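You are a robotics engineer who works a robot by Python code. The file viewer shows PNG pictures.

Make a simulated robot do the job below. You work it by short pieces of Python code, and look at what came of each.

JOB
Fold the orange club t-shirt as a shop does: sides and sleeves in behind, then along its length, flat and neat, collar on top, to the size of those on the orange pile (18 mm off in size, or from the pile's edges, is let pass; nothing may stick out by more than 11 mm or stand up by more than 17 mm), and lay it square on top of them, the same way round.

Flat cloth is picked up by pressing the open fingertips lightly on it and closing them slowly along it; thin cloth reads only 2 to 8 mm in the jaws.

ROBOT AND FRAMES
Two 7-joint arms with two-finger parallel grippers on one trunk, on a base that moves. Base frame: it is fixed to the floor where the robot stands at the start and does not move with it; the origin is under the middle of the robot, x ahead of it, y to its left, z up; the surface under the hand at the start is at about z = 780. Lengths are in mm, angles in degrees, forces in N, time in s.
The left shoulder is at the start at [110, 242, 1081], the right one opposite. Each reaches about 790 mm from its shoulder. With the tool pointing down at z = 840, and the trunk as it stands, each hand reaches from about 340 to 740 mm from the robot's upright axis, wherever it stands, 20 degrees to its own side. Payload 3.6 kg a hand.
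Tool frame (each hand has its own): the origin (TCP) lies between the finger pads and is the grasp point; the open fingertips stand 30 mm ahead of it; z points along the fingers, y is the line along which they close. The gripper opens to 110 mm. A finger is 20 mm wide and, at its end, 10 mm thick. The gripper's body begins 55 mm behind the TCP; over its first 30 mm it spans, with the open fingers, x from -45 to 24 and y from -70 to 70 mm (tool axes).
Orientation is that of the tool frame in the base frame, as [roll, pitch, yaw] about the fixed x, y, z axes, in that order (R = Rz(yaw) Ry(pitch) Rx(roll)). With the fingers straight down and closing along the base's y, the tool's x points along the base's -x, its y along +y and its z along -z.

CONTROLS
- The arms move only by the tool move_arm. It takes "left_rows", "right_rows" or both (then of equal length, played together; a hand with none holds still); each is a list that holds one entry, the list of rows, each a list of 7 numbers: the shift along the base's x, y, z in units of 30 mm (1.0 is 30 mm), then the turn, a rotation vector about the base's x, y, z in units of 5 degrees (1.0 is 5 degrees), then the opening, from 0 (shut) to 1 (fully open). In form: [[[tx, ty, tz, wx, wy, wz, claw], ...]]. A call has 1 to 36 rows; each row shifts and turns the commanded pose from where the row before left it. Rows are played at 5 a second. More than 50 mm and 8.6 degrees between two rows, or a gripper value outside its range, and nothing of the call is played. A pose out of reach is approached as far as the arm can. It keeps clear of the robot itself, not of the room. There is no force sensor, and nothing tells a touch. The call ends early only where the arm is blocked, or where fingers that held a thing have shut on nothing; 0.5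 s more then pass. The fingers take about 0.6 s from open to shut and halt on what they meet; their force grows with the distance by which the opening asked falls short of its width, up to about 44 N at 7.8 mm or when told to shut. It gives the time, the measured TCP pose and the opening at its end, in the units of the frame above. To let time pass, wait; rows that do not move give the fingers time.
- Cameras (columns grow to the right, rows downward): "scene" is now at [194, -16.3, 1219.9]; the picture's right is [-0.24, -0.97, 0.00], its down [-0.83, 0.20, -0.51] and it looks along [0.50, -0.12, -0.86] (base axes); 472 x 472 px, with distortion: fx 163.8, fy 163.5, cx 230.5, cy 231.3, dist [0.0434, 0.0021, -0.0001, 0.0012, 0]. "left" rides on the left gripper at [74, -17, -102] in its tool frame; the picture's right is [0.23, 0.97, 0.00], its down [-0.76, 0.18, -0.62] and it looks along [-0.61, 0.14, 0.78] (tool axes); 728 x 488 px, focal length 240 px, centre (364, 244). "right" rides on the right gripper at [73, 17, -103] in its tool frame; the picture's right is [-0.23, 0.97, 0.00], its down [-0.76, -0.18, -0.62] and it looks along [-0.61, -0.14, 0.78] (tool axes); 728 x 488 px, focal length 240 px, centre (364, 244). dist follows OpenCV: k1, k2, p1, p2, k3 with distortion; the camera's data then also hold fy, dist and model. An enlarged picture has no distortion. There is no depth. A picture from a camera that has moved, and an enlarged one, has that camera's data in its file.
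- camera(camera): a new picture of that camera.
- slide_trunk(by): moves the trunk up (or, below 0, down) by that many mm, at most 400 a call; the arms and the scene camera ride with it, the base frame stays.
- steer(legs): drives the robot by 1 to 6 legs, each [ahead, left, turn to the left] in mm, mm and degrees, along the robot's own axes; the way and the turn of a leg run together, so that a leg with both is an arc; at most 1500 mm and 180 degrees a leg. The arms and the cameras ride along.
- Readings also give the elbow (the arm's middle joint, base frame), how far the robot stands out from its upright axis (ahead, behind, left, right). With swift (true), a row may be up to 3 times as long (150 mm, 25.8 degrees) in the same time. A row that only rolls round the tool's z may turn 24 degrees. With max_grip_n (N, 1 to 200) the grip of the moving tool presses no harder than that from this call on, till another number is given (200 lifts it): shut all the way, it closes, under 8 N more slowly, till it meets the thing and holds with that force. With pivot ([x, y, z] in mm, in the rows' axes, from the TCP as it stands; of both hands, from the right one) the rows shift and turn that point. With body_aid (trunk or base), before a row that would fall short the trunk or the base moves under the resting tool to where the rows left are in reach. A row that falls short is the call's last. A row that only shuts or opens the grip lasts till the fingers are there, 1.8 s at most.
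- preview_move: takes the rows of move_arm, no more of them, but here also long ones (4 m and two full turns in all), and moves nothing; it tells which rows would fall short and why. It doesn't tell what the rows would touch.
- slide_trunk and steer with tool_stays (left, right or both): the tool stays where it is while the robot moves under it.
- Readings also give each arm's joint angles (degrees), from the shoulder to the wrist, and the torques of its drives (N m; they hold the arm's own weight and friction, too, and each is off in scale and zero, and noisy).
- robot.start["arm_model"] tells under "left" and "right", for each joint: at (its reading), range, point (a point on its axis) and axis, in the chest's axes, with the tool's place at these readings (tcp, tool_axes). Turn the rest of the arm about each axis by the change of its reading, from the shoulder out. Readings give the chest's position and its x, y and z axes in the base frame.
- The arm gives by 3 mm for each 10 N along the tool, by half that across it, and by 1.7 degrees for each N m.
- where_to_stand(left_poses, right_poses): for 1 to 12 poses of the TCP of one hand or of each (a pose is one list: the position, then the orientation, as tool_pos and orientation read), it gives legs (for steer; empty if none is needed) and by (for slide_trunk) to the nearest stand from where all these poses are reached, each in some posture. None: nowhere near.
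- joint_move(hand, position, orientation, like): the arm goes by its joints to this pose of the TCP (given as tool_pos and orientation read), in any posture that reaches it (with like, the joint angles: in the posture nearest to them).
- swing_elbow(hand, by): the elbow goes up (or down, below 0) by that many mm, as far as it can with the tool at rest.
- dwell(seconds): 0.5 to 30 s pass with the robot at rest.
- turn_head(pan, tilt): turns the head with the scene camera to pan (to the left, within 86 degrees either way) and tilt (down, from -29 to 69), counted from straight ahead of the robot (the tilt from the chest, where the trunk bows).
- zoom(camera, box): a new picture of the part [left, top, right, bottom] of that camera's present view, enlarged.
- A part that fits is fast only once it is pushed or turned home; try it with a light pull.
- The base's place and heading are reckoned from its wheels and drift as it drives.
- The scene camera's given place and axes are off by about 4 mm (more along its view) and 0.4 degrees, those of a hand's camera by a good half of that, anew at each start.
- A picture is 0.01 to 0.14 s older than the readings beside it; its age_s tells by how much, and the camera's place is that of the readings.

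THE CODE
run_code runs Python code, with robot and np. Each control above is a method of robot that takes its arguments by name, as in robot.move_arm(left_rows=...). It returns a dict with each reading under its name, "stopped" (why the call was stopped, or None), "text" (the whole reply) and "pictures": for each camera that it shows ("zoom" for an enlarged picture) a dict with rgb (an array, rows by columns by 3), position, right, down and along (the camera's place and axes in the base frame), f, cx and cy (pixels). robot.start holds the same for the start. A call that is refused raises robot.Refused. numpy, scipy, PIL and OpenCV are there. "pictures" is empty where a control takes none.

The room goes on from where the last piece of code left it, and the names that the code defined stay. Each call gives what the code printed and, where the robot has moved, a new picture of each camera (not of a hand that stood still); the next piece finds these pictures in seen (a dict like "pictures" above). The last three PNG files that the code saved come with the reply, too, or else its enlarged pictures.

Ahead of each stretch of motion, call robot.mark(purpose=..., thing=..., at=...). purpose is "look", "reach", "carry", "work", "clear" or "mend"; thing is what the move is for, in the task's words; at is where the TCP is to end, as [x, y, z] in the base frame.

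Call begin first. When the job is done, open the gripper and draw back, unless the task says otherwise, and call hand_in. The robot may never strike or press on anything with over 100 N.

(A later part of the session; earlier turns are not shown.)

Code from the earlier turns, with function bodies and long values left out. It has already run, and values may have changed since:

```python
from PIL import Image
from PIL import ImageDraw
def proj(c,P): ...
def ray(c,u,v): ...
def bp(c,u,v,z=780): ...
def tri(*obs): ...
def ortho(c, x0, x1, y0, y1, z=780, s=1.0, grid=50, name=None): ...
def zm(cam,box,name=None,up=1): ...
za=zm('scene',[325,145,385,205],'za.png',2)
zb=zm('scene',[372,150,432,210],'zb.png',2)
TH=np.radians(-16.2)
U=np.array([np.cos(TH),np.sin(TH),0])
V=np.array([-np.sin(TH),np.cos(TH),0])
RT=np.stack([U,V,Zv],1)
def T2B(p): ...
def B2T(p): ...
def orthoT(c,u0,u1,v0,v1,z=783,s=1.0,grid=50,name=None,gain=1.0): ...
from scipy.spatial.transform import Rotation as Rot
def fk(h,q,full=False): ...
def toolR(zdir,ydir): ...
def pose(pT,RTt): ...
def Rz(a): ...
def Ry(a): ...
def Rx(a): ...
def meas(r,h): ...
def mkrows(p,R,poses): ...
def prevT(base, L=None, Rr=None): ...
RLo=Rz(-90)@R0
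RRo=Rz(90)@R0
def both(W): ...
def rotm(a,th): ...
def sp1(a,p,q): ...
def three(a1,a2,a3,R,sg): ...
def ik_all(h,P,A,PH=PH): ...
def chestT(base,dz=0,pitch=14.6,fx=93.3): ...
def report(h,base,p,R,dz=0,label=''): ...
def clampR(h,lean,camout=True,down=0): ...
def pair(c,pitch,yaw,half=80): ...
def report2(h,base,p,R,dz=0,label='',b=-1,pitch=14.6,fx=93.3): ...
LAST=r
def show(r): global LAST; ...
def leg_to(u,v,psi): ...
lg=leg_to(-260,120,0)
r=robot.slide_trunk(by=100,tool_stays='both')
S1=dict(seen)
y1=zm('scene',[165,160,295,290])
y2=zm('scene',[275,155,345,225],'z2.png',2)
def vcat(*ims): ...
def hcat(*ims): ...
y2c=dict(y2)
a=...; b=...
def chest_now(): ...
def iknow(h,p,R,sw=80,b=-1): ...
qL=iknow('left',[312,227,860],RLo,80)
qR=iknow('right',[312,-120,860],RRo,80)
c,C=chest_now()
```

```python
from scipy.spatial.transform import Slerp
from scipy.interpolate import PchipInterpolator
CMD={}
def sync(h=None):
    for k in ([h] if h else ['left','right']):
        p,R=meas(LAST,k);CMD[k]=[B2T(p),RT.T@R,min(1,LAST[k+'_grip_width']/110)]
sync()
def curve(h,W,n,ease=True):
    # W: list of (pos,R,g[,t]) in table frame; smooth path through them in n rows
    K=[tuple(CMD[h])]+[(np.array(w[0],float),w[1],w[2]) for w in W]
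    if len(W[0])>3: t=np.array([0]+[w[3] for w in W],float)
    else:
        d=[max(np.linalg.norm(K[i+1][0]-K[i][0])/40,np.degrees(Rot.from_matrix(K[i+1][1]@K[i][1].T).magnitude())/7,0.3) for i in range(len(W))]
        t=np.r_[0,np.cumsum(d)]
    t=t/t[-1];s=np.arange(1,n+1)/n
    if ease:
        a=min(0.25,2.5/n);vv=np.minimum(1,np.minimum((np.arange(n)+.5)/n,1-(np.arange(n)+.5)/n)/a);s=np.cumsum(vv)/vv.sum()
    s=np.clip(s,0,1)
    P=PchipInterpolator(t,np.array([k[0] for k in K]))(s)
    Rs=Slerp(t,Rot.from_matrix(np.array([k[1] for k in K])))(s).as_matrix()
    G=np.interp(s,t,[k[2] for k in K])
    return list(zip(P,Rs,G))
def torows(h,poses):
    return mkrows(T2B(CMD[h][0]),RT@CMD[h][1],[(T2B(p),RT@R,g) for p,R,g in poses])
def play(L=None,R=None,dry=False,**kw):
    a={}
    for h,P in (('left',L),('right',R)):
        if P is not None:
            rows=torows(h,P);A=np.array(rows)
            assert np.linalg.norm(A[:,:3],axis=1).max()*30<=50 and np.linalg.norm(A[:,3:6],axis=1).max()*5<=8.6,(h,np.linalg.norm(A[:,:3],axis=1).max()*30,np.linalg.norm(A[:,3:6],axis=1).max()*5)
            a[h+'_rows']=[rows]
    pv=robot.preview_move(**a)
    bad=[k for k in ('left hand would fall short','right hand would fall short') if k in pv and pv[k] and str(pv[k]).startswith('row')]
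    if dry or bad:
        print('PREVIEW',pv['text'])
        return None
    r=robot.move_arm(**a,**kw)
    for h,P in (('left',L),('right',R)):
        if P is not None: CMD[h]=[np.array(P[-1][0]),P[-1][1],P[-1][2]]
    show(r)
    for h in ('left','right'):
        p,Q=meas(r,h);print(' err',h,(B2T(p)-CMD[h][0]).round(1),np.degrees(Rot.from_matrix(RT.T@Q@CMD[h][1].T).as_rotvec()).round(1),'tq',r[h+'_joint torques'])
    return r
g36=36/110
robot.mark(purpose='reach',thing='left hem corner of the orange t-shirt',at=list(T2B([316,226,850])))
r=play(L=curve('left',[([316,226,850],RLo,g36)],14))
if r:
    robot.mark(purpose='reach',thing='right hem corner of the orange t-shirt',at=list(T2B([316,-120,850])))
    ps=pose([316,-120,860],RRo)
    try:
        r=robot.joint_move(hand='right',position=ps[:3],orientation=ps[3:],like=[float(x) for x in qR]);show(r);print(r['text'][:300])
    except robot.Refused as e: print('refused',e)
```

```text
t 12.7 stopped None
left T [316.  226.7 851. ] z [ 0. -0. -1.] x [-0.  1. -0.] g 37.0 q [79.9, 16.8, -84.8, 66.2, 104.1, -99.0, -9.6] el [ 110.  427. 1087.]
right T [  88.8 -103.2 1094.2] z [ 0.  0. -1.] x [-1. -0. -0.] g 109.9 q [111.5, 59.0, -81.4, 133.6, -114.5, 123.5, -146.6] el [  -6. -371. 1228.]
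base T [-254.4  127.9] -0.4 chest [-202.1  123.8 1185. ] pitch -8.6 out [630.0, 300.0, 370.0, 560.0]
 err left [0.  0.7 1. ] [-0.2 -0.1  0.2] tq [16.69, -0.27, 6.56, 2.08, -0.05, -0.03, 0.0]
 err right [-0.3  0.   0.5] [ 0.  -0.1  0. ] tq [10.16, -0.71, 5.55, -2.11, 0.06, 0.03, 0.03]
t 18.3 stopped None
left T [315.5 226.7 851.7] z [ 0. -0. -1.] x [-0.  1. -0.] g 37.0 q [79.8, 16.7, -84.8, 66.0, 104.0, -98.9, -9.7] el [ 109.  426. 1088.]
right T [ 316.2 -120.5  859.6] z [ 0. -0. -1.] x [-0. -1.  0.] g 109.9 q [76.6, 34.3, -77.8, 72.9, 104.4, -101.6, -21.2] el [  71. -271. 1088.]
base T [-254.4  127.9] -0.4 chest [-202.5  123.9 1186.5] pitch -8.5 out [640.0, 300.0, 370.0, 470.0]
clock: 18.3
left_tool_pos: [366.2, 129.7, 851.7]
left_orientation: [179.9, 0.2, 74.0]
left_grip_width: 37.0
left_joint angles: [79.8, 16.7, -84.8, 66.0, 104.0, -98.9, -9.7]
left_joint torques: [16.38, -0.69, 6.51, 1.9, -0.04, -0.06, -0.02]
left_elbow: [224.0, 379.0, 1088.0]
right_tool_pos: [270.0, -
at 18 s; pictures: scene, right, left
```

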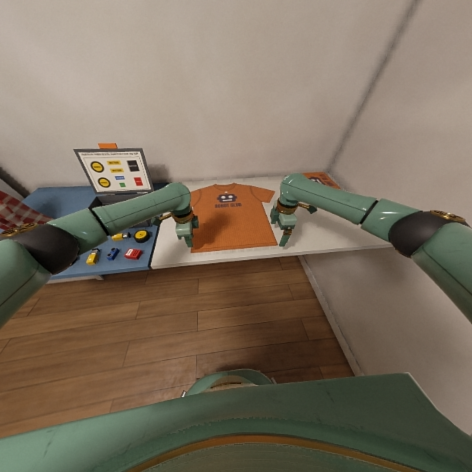

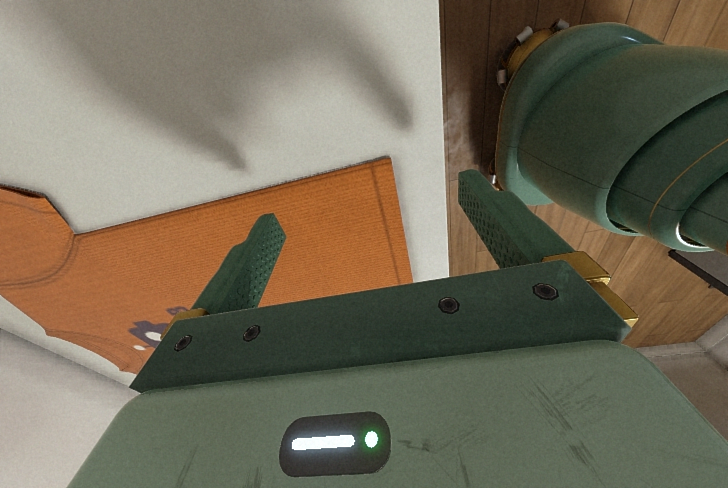

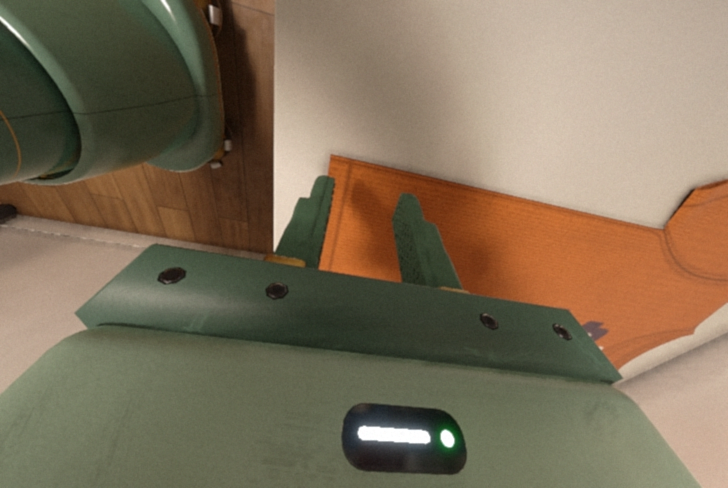

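```python
sync('right')
def mark_tips(c,h,r=None,up=1.5):
    r=r or LAST
    p,R=meas(r,h);g=r[h+'_grip_width']
    im=Image.fromarray(c['rgb']);im=im.resize((int(im.width*up),int(im.height*up)),Image.BICUBIC);d=ImageDraw.Draw(im)
    for s in (1,-1):
        P=[p+R@np.array([x,s*(g/2+y),30]) for x,y in ((10,0),(10,10),(-10,10),(-10,0),(10,0))]
        uv=proj(c,np.array(P))*up
        d.line([tuple(x) for x in uv],fill=(0,255,255))
    return im
hl=zm('left',[280,120,460,240]);hr=zm('right',[240,120,520,307])
mark_tips(hl,'left').save('z1.png');mark_tips(hr,'right').save('z2.png')
S2=dict(seen)
print('L corner',B2T(bp(S2['left'],331,154.5,783)).round(1),'edge',B2T(bp(S2['left'],274.5,100,780)).round(1),B2T(bp(S2['left'],273.5,240,780)).round(1),'pit',B2T(bp(S2['left'],663,229,783)).round(1))
print('R corner',B2T(bp(S2['right'],390,157,783)).round(1),'edge',B2T(bp(S2['right'],441,100,780)).round(1),B2T(bp(S2['right'],448,260,780)).round(1),'pit',B2T(bp(S2['right'],76,235,783)).round(1))
ys=zm('scene',[165,185,305,325]);
im=mark_tips(ys,'left',up=2);im2=mark_tips(ys,'right',up=2);Image.blend(im,im2,.5).save('z3.png')
```

```text
L corner [288.2 241.  783. ] edge [248.5 265.3 780. ] [248.1 150.7 780. ] pit [579.  244.4 783. ]
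R corner [ 293.6 -131.2  783. ] edge [ 255.  -159.1  780. ] [252.6 -13.8 780. ] pit [ 586.2 -126.4  783. ]
at 18 s; pictures: z1.png, z2.png, z3.png
```

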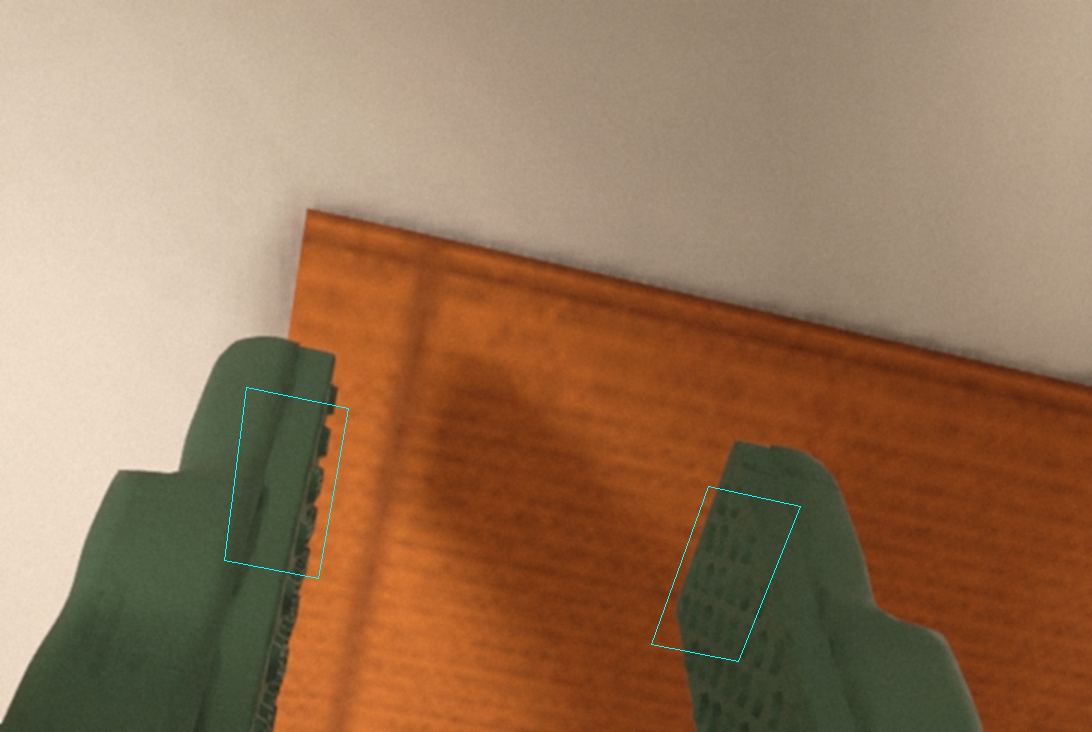

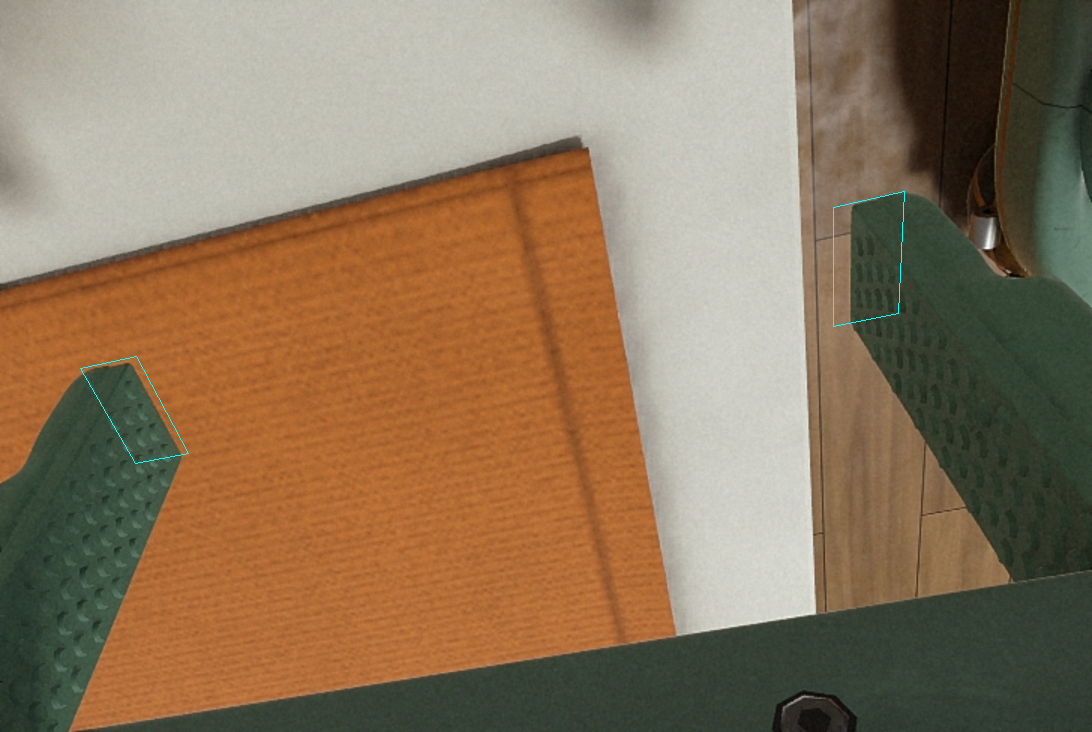

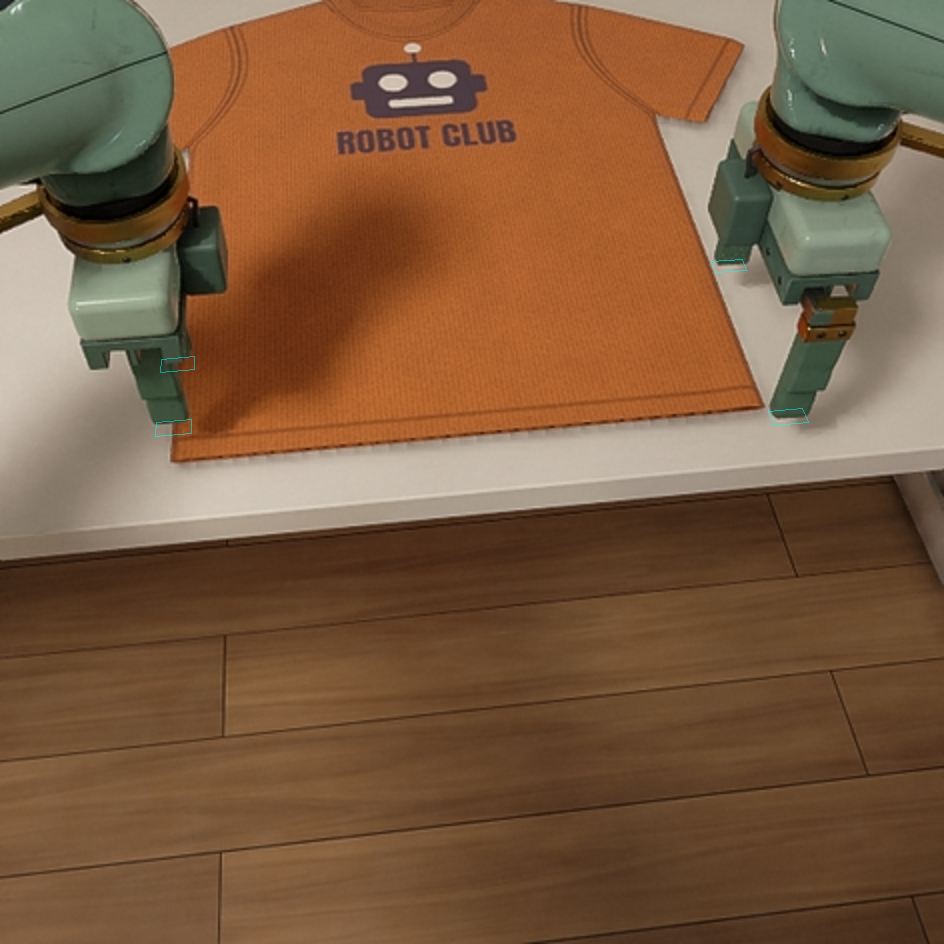

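```python
def force(h,r,r0):
    # tip force estimate (table frame) from torque change
    c,C=B2T(r['chest position']),RT.T@np.array(r['chest axes']).T
    P,A,pts,axs=fk(h,r[h+'_joint angles'],True)
    P=P+30*A[:,2]
    J=np.cross(axs,P-pts)/1000
    dt=np.array(r[h+'_joint torques'])-np.array(r0[h+'_joint torques'])
    w=np.array([1,1,1,1.5,5,5,5.])
    F=np.linalg.lstsq(J*w[:,None],-dt*w,rcond=None)[0]
    return (C@F).round(1)
robot.mark(purpose='reach',thing='hem corners of the orange t-shirt',at=list(T2B([311,227,811])))
r0=play(L=curve('left',[([311,227,830],RLo,g36),([311,227,816],RLo,g36)],7),R=curve('right',[([316,-122,835],RRo,g36),([316,-122,816],RRo,g36)],7))
r=play(L=curve('left',[([311,227,812],RLo,g36)],2),R=curve('right',[([316,-122,812],RRo,g36)],2))
print(force('left',r,r0),force('right',r,r0))
hl=zm('left',[280,120,460,240]);hr=zm('right',[270,120,450,240])
vcat(mark_tips(hl,'left',up=1),mark_tips(hr,'right',up=1)).save('z1.png')
```

```text
t 20.7 stopped None
left T [311.2 228.1 817.4] z [ 0. -0. -1.] x [-0.  1. -0.] g 37.0 q [76.3, 15.9, -85.0, 63.7, 99.9, -94.9, -12.4] el [ 103.  422. 1070.]
right T [ 316.1 -121.3  816.1] z [-0. -0. -1.] x [-0. -1.  0.] g 35.8 q [72.4, 32.0, -77.6, 67.8, 99.4, -96.1, -26.0] el [  69. -260. 1066.]
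base T [-254.4  127.9] -0.4 chest [-202.5  124.  1186.5] pitch -8.5 out [630.0, 300.0, 370.0, 460.0]
 err left [0.2 1.1 1.4] [-0.2 -0.1  0.2] tq [16.33, -0.35, 6.35, 2.17, -0.07, -0.05, -0.01]
 err right [0.1 0.7 0.1] [-0.1  0.2 -0. ] tq [16.77, 2.3, 5.92, 2.05, 0.01, -0.04, 0.04]
t 21.4 stopped None
left T [311.3 228.1 813.9] z [ 0. -0. -1.] x [-0.  1. -0.] g 37.0 q [75.9, 15.7, -85.0, 63.1, 99.5, -94.5, -12.9] el [ 104.  421. 1068.]
right T [ 316.1 -121.4  812.2] z [-0. -0. -1.] x [-0. -1.  0.] g 35.8 q [72.0, 31.7, -77.6, 67.2, 99.0, -95.6, -26.5] el [  69. -259. 1065.]
base T [-254.4  127.9] -0.4 chest [-202.3  124.1 1186.5] pitch -8.5 out [630.0, 300.0, 370.0, 460.0]
 err left [0.3 1.1 1.9] [-0.2 -0.1  0.2] tq [15.89, -1.07, 6.65, 2.16, -0.07, -0.03, -0.03]
 err right [0.1 0.6 0.2] [-0.1  0.2 -0. ] tq [16.49, 2.57, 5.78, 1.95, 0.0, 0.03, 0.04]
[-0.1  0.4  0.5] [-0.3 -0.1  0.9]
at 21 s; pictures: scene, right, left, z1.png
```

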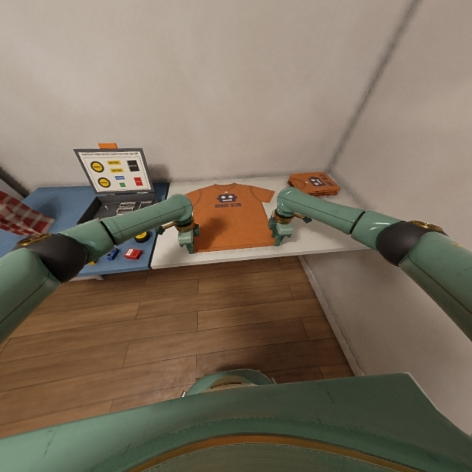

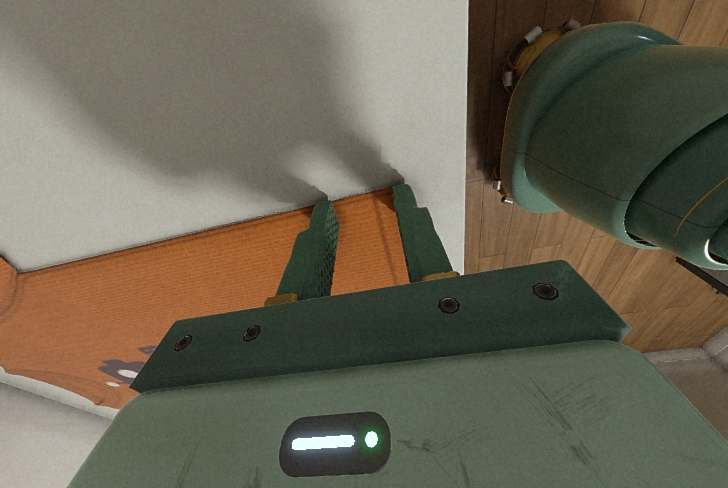

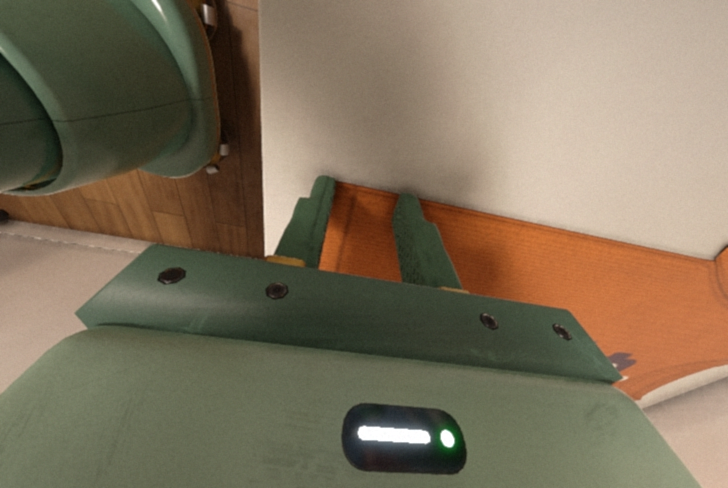

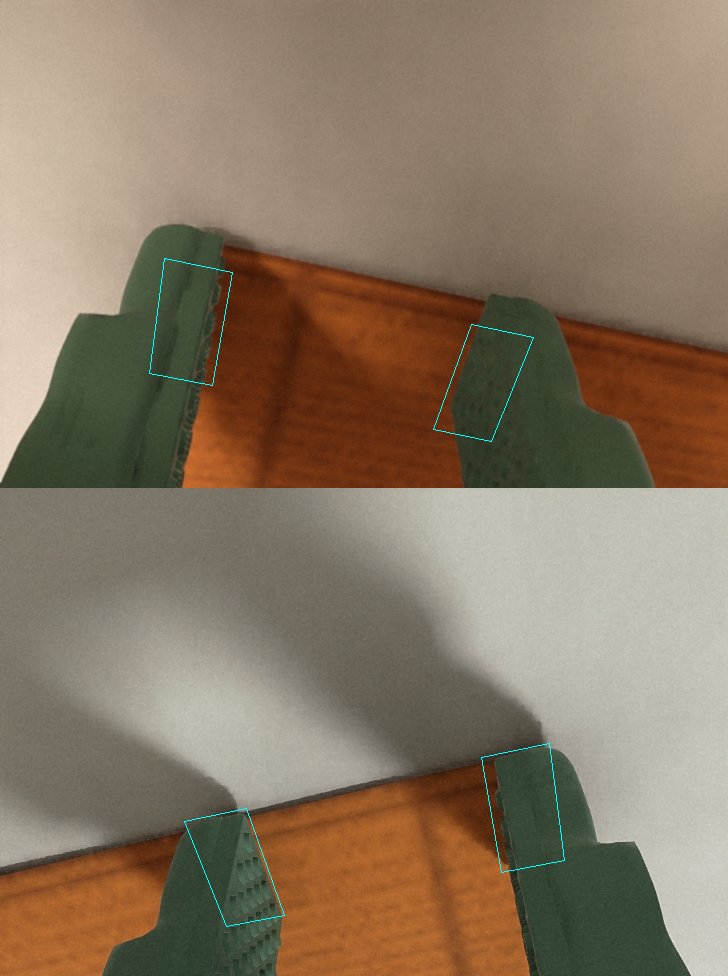

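```python
r=play(L=curve('left',[([311,226.5,808.5],RLo,g36)],2),R=curve('right',[([316,-122,809],RRo,g36)],2))
print(force('left',r,r0),force('right',r,r0))
hl=zm('left',[280,120,460,240]);hr=zm('right',[270,120,450,240])
vcat(mark_tips(hl,'left',up=1),mark_tips(hr,'right',up=1)).save('z1.png')
```

```text
t 23.1 stopped None
left T [310.6 227.6 810.5] z [-0. -0. -1.] x [ 0.  1. -0.] g 34.1 q [75.5, 15.3, -84.9, 62.4, 99.3, -94.2, -13.9] el [ 103.  419. 1066.]
right T [ 315.8 -121.3  811. ] z [-0. -0. -1.] x [-0. -1.  0.] g 35.8 q [71.9, 31.6, -77.5, 67.0, 98.8, -95.4, -26.7] el [  69. -258. 1064.]
base T [-254.4  127.9] -0.4 chest [-202.9  124.1 1186.5] pitch -8.5 out [630.0, 300.0, 370.0, 450.0]
 err left [-0.4  1.1  2. ] [-0.2  0.1 -0.2] tq [16.06, -1.18, 6.26, 1.68, -0.05, -0.09, -0.05]
 err right [-0.2  0.7  2. ] [-0.1  0.2 -0. ] tq [14.68, 1.74, 4.71, 1.73, 0.07, 0.04, 0.02]
[0.  0.1 0.7] [-0.2 -0.5  4.5]
at 23 s; pictures: scene, left, z1.png
```

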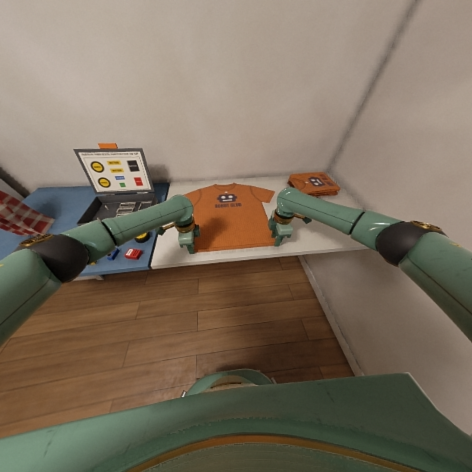

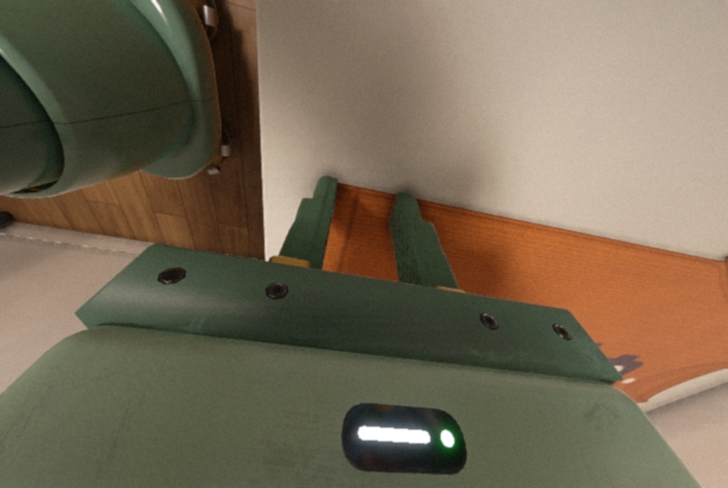

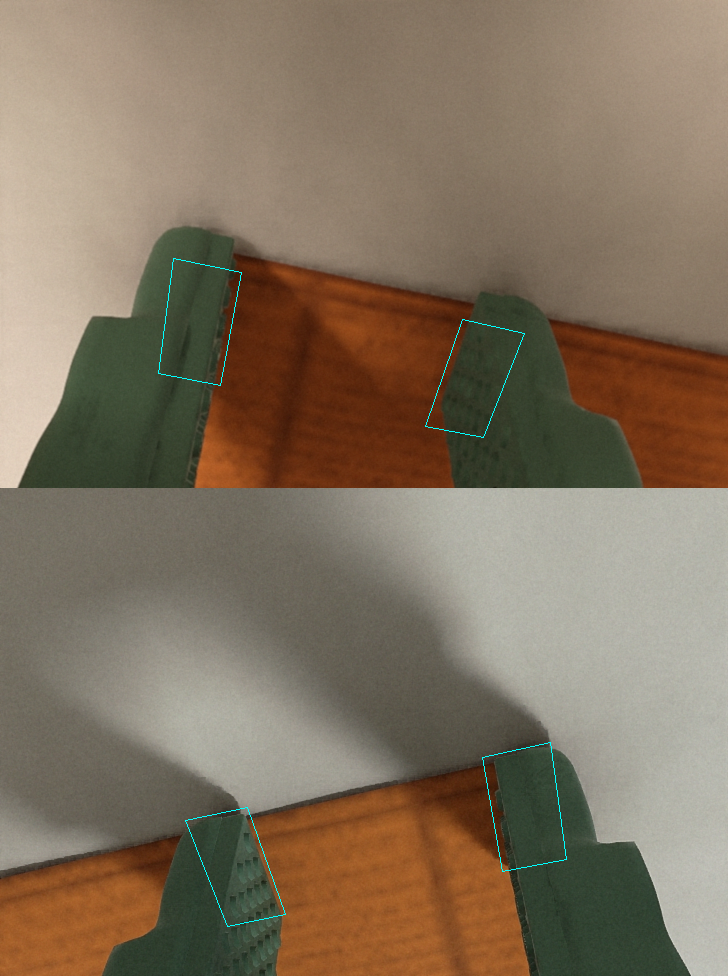

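```python
r=play(L=curve('left',[([311,226.5,806],RLo,g36)],2))
print(force('left',r,r0),force('right',r,r0))
```

```text
t 23.9 stopped None
left T [310.9 227.6 810. ] z [-0.   -0.01 -1.  ] x [ 0.    1.   -0.01] g 34.1 q [75.4, 15.2, -84.8, 62.0, 99.3, -94.1, -14.2] el [ 102.  418. 1066.]
right T [ 315.7 -121.3  811. ] z [-0. -0. -1.] x [-0. -1.  0.] g 35.8 q [71.8, 31.6, -77.5, 67.0, 98.7, -95.4, -26.7] el [  69. -258. 1064.]
base T [-254.4  127.9] -0.4 chest [-203.1  123.9 1186.8] pitch -8.5 out [630.0, 300.0, 370.0, 450.0]
 err left [-0.1  1.1  4. ] [-0.3  0.2 -0.2] tq [13.67, -0.36, 4.74, 1.71, 0.0, -0.03, -0.02]
 err right [-0.3  0.7  2. ] [-0.1  0.1 -0. ] tq [14.64, 1.83, 4.79, 1.89, 0.13, -0.07, 0.01]
[0.3 0.2 5.5] [ 0.7 -0.3  3.7]
at 24 s; pictures: scene
```

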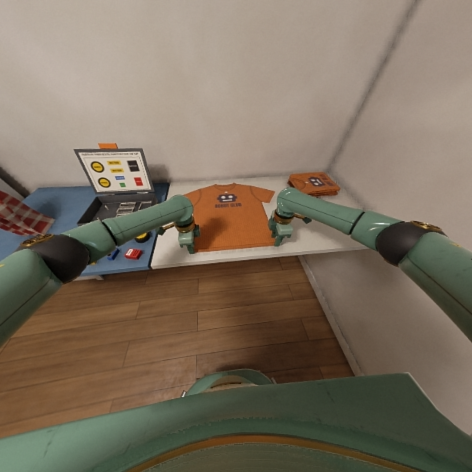

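```python
def closing(h,gs,shift=None):
    p,R,g0=CMD[h]
    return [(p+(0 if shift is None else np.array(shift)*(g0*110-g)/2),R,g/110) for g in gs]
gs=[30,25.5,21,16.5,12,6,0,0]
robot.mark(purpose='reach',thing='hem corners of the orange t-shirt',at=list(T2B([311,227,810])))
r=play(L=closing('left',gs),R=closing('right',gs))
print(force('left',r,r0),force('right',r,r0))
hl=zm('left',[280,120,460,240]);hr=zm('right',[270,120,450,240])
vcat(Image.fromarray(hl['rgb']),Image.fromarray(hr['rgb'])).save('z1.png')
ys=zm('scene',[165,185,305,325],'z2.png',2)
```

```text
t 27.1 stopped None
left T [310.8 227.1 810.1] z [ 0. -0. -1.] x [-0.  1. -0.] g 2.9 q [75.5, 15.3, -84.9, 62.4, 98.9, -94.0, -13.5] el [ 103.  419. 1066.]
right T [ 315.6 -121.2  811. ] z [-0.    0.01 -1.  ] x [-0.01 -1.   -0.01] g 2.9 q [71.7, 31.7, -77.3, 67.0, 99.0, -95.1, -26.7] el [  68. -259. 1064.]
base T [-254.3  127.9] -0.4 chest [-202.9  123.8 1186.7] pitch -8.5 out [630.0, 300.0, 370.0, 460.0]
 err left [-0.2  0.6  4.1] [-0.2 -0.1  0.1] tq [13.3, 0.06, 4.48, 1.7, -0.08, -0.21, -0.03]
 err right [-0.4  0.8  2. ] [ 0.4  0.2 -0.3] tq [14.67, 2.07, 4.82, 1.65, 0.08, -0.08, 0.01]
[ 0.6 -0.6  5.7] [ 0.5 -0.1  3.9]
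at 27 s; pictures: scene, right, left, z1.png, z2.png
```

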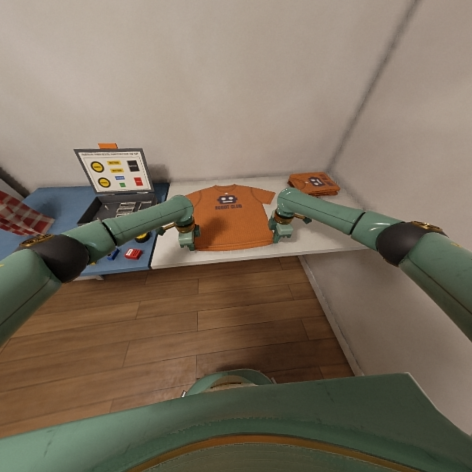

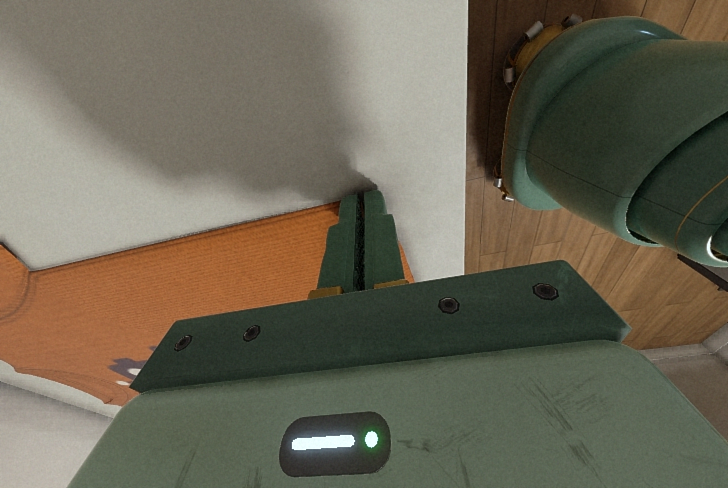

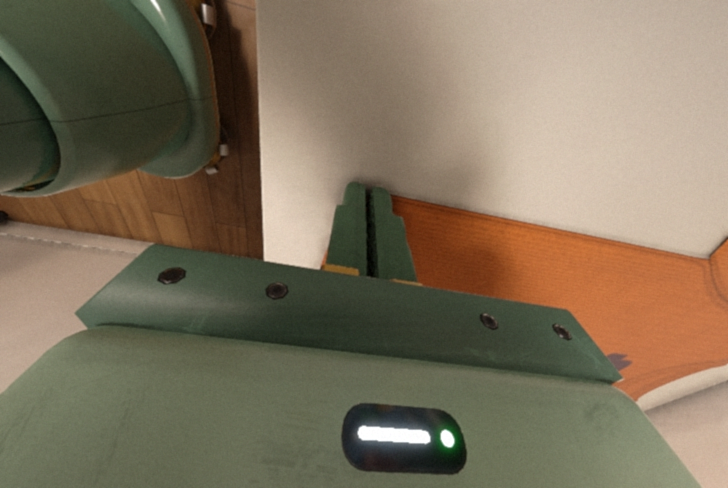

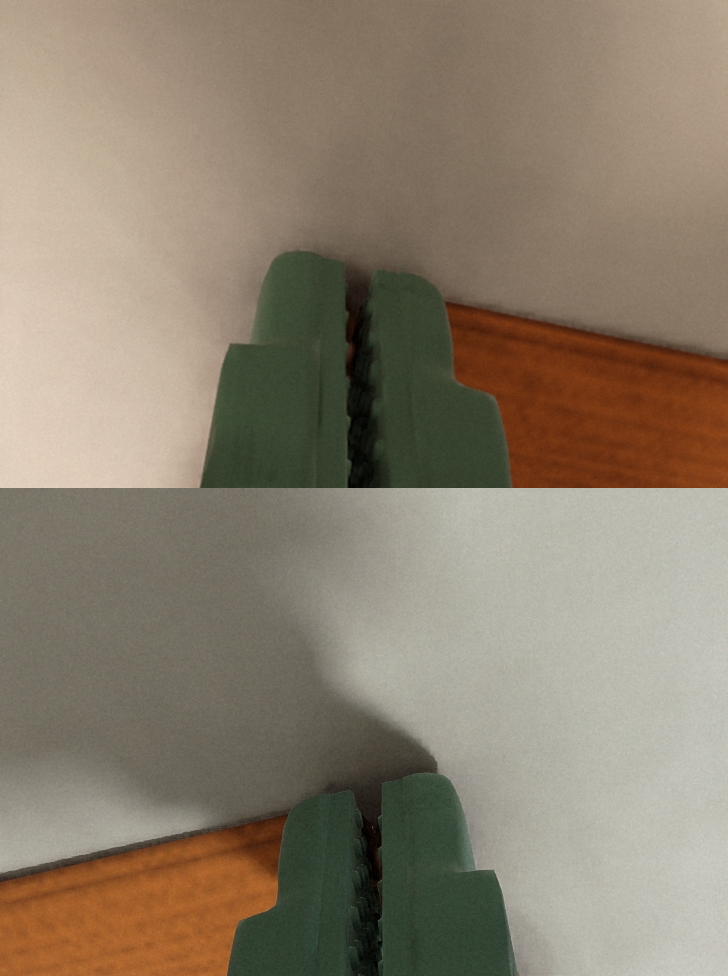

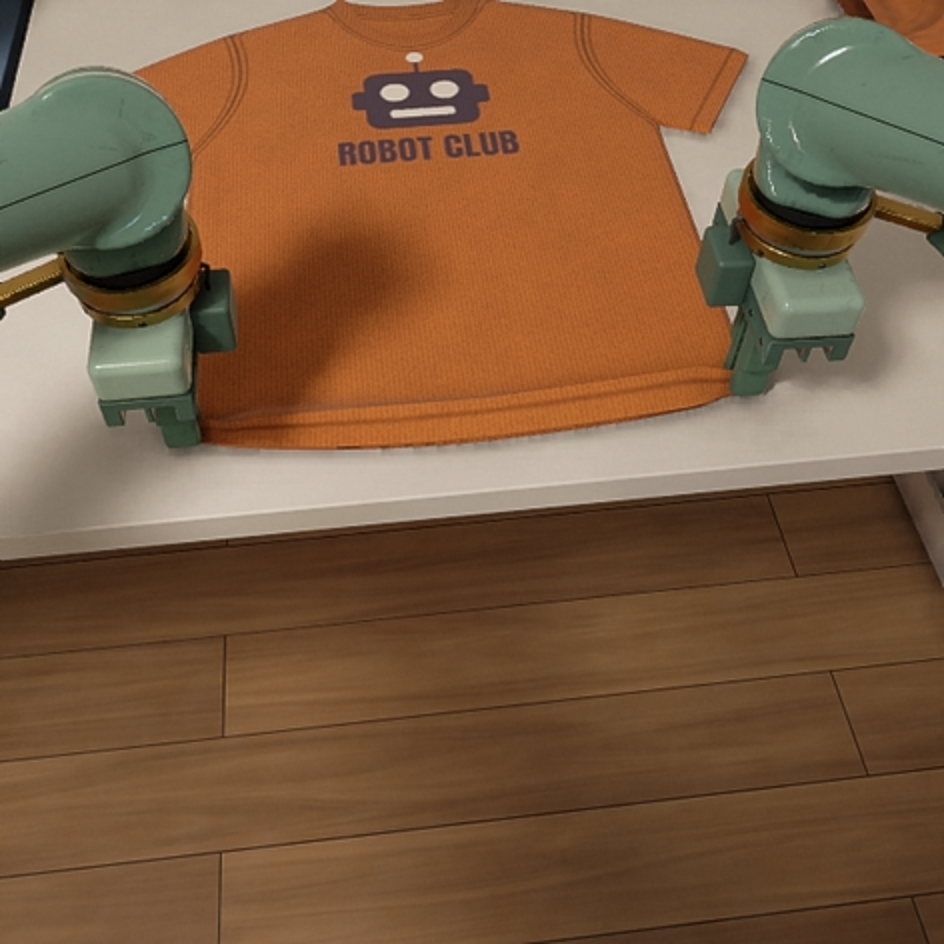

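```python
def hem(W,n,vl=226.5,vr=-122,du=5):
    return dict(L=curve('left',[([u,vl,z],Ry(-t)@RLo,0) for u,z,t in W],n),R=curve('right',[([u+du,vr,z],Ry(-t)@RRo,0) for u,z,t in W],n))
robot.mark(purpose='work',thing='orange t-shirt (turn it face down)',at=list(T2B([200,226,1290])))
r=play(**hem([(308,860,0),(285,1030,8)],10))
ys=zm('scene',[130,110,350,330],'z2.png',2)
```

```text
t 29.5 stopped None
left T [ 285.1  227.3 1031.9] z [ 0.14 -0.   -0.99] x [-0.  1. -0.] g 2.9 q [98.7, 26.0, -83.7, 90.8, 120.6, -113.5, 11.9] el [ 111.  476. 1188.]
right T [ 289.8 -121.9 1030.7] z [ 0.14  0.   -0.99] x [ 0. -1.  0.] g 2.9 q [93.5, 44.8, -76.6, 95.1, 120.2, -116.6, -2.4] el [  56. -318. 1170.]
base T [-254.4  127.9] -0.4 chest [-202.3  123.9 1186.6] pitch -8.5 out [590.0, 300.0, 420.0, 520.0]
 err left [0.1 0.8 1.9] [-0.2  0.2  0.1] tq [15.02, -0.47, 7.78, -0.09, -0.2, -0.09, -0.05]
 err right [-0.2  0.1  0.7] [-0.   0.   0.1] tq [15.8, 1.15, 7.07, 0.36, -0.06, -0.09, 0.04]
at 30 s; pictures: scene, right, left, z2.png
```

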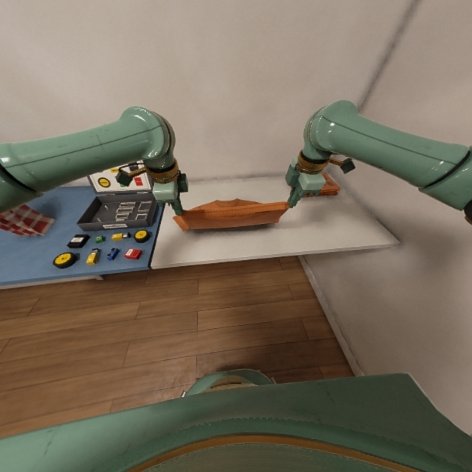

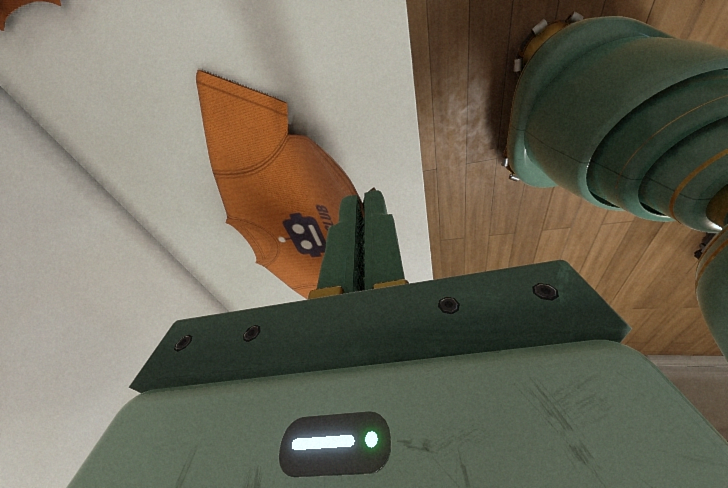

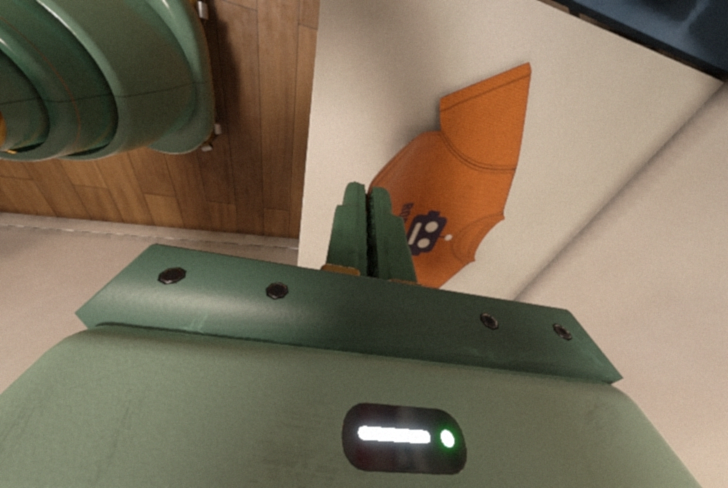

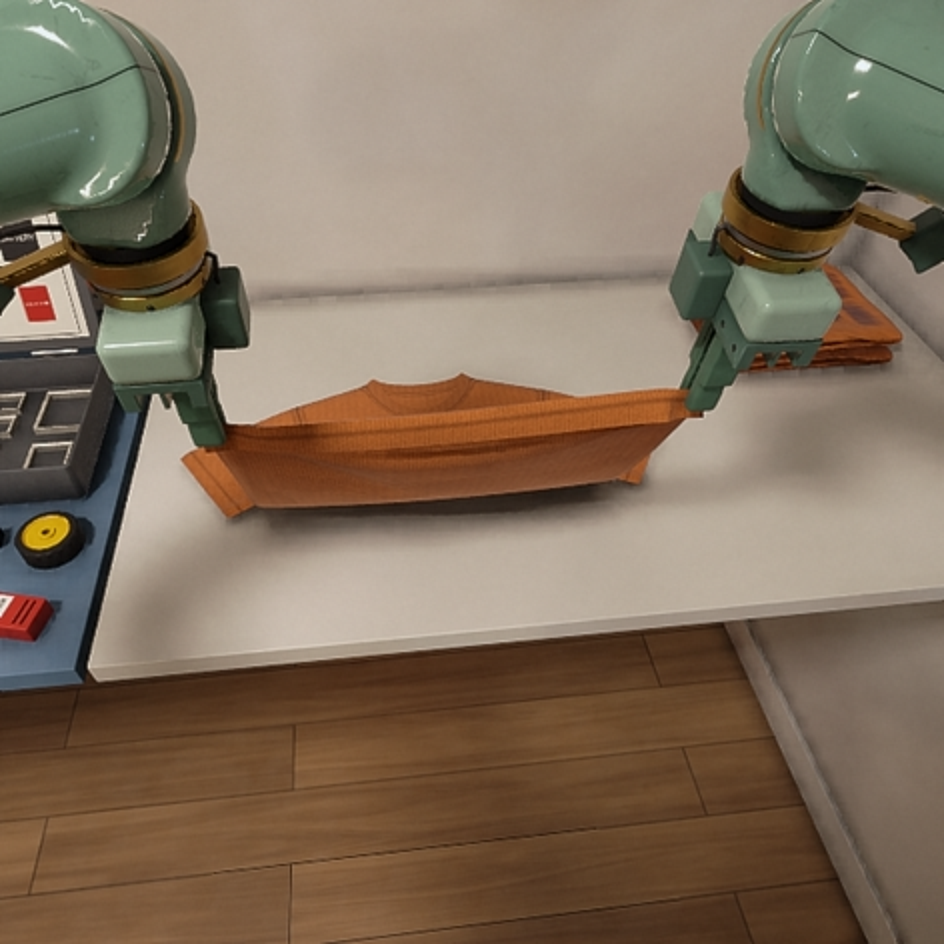

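```python
r=play(**hem([(235,1180,28),(175,1285,48)],14))
if r: ys=zm('scene',[100,60,400,360],'z2.png',2)
```

```text
t 33.6 stopped None
left T [ 174.8  227.5 1286.8] z [ 0.74  0.   -0.67] x [0.   1.   0.01] g 2.6 q [136.1, 33.0, -79.7, 121.5, 127.1, -122.2, 39.3] el [  35.  511. 1357.]
right T [ 180.  -121.  1285.2] z [ 0.74  0.   -0.67] x [ 0. -1. -0.] g 2.9 q [125.0, 58.2, -67.4, 127.1, 127.1, -124.0, 19.4] el [ -22. -370. 1277.]
base T [-254.4  127.9] -0.4 chest [-202.3  123.9 1186.1] pitch -8.5 out [470.0, 300.0, 450.0, 560.0]
 err left [-0.2  1.   1.8] [ 0.3  0.1 -0.2] tq [10.2, -1.04, 5.4, -4.29, -0.86, -0.52, -0.02]
 err right [0.  1.  0.2] [0.2 0.3 0. ] tq [9.97, -2.88, 4.91, -4.1, -0.64, -0.34, -0.01]
at 34 s; pictures: scene, right, left, z2.png
```

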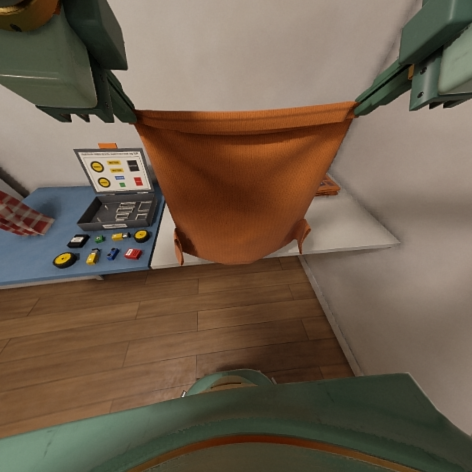

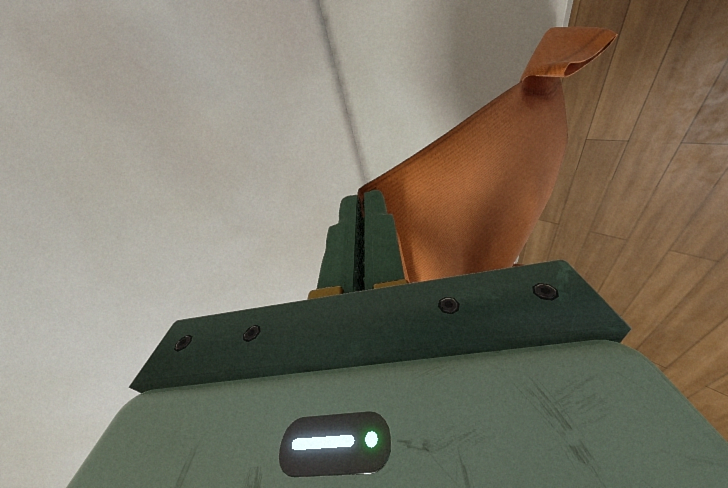

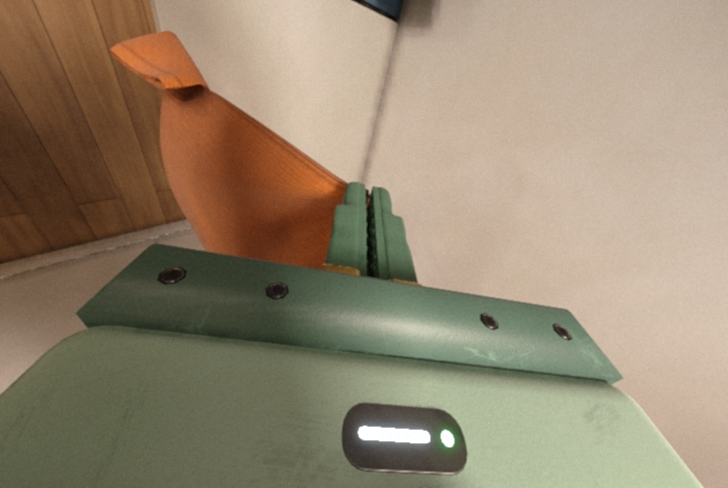

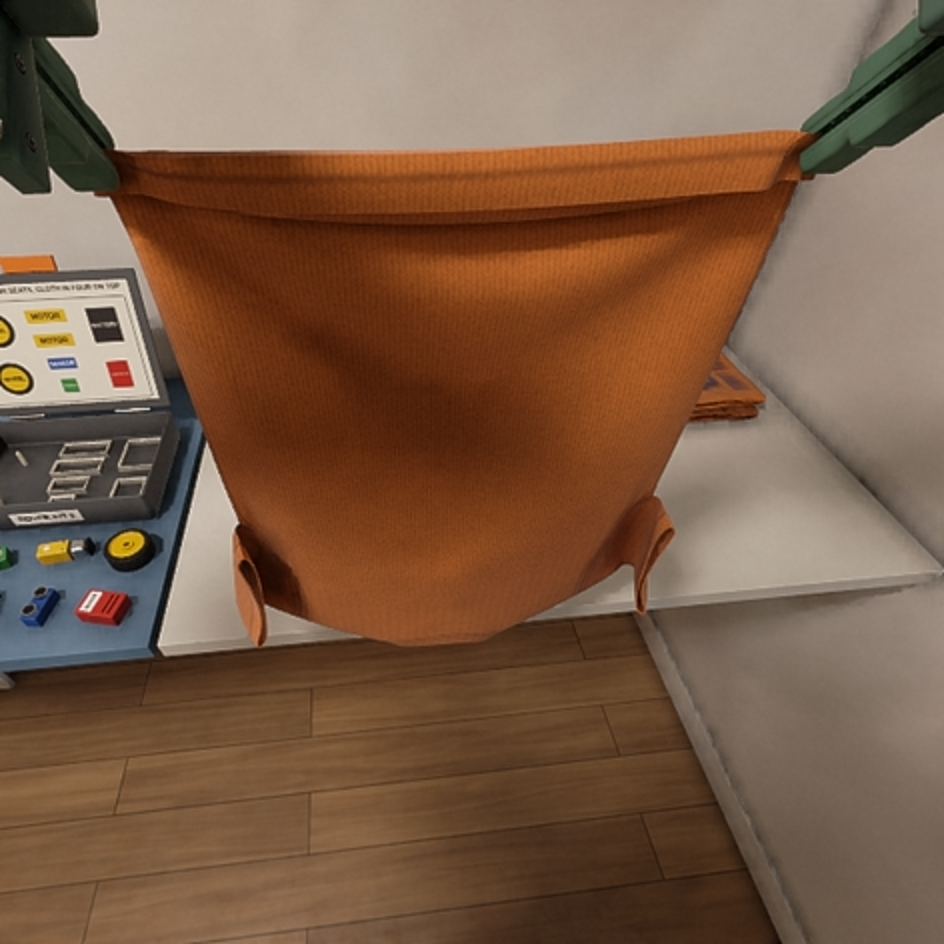

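```python
def fixL(c,r=None):
    c=dict(c);p,R=meas(r or LAST,'left');c['position']=c['position']-5*R[:,0];return c
l=fixL(seen['left']);rr=seen['right']
print('pitL',B2T(tri((ys,240/2,524/2),(l,208,87))[0]),'tipL',B2T(tri((ys,260/2,645/2),(l,111,47))[0]))
print('pitR',B2T(tri((ys,655/2,497/2),(rr,521,80))[0]),'tipR',B2T(tri((ys,640/2,612/2),(rr,617,35))[0]))
a=zm('left',[90,0,390,300]);b=zm('right',[400,0,700,300])
hcat(Image.fromarray(a['rgb']),Image.fromarray(b['rgb'])).save('z1.png')
c=zm('scene',[165,200,320,290],'z2.png',2)
```

```text
pitL [ 213.9159494  228.2433495 1014.9      ] tipL [163.1341938  234.21271275 904.5       ]
pitR [ 216.97330037 -132.11206201 1007.8       ] tipR [ 170.97138967 -141.51972977  888.4       ]
at 36 s; pictures: z1.png, z2.png
```

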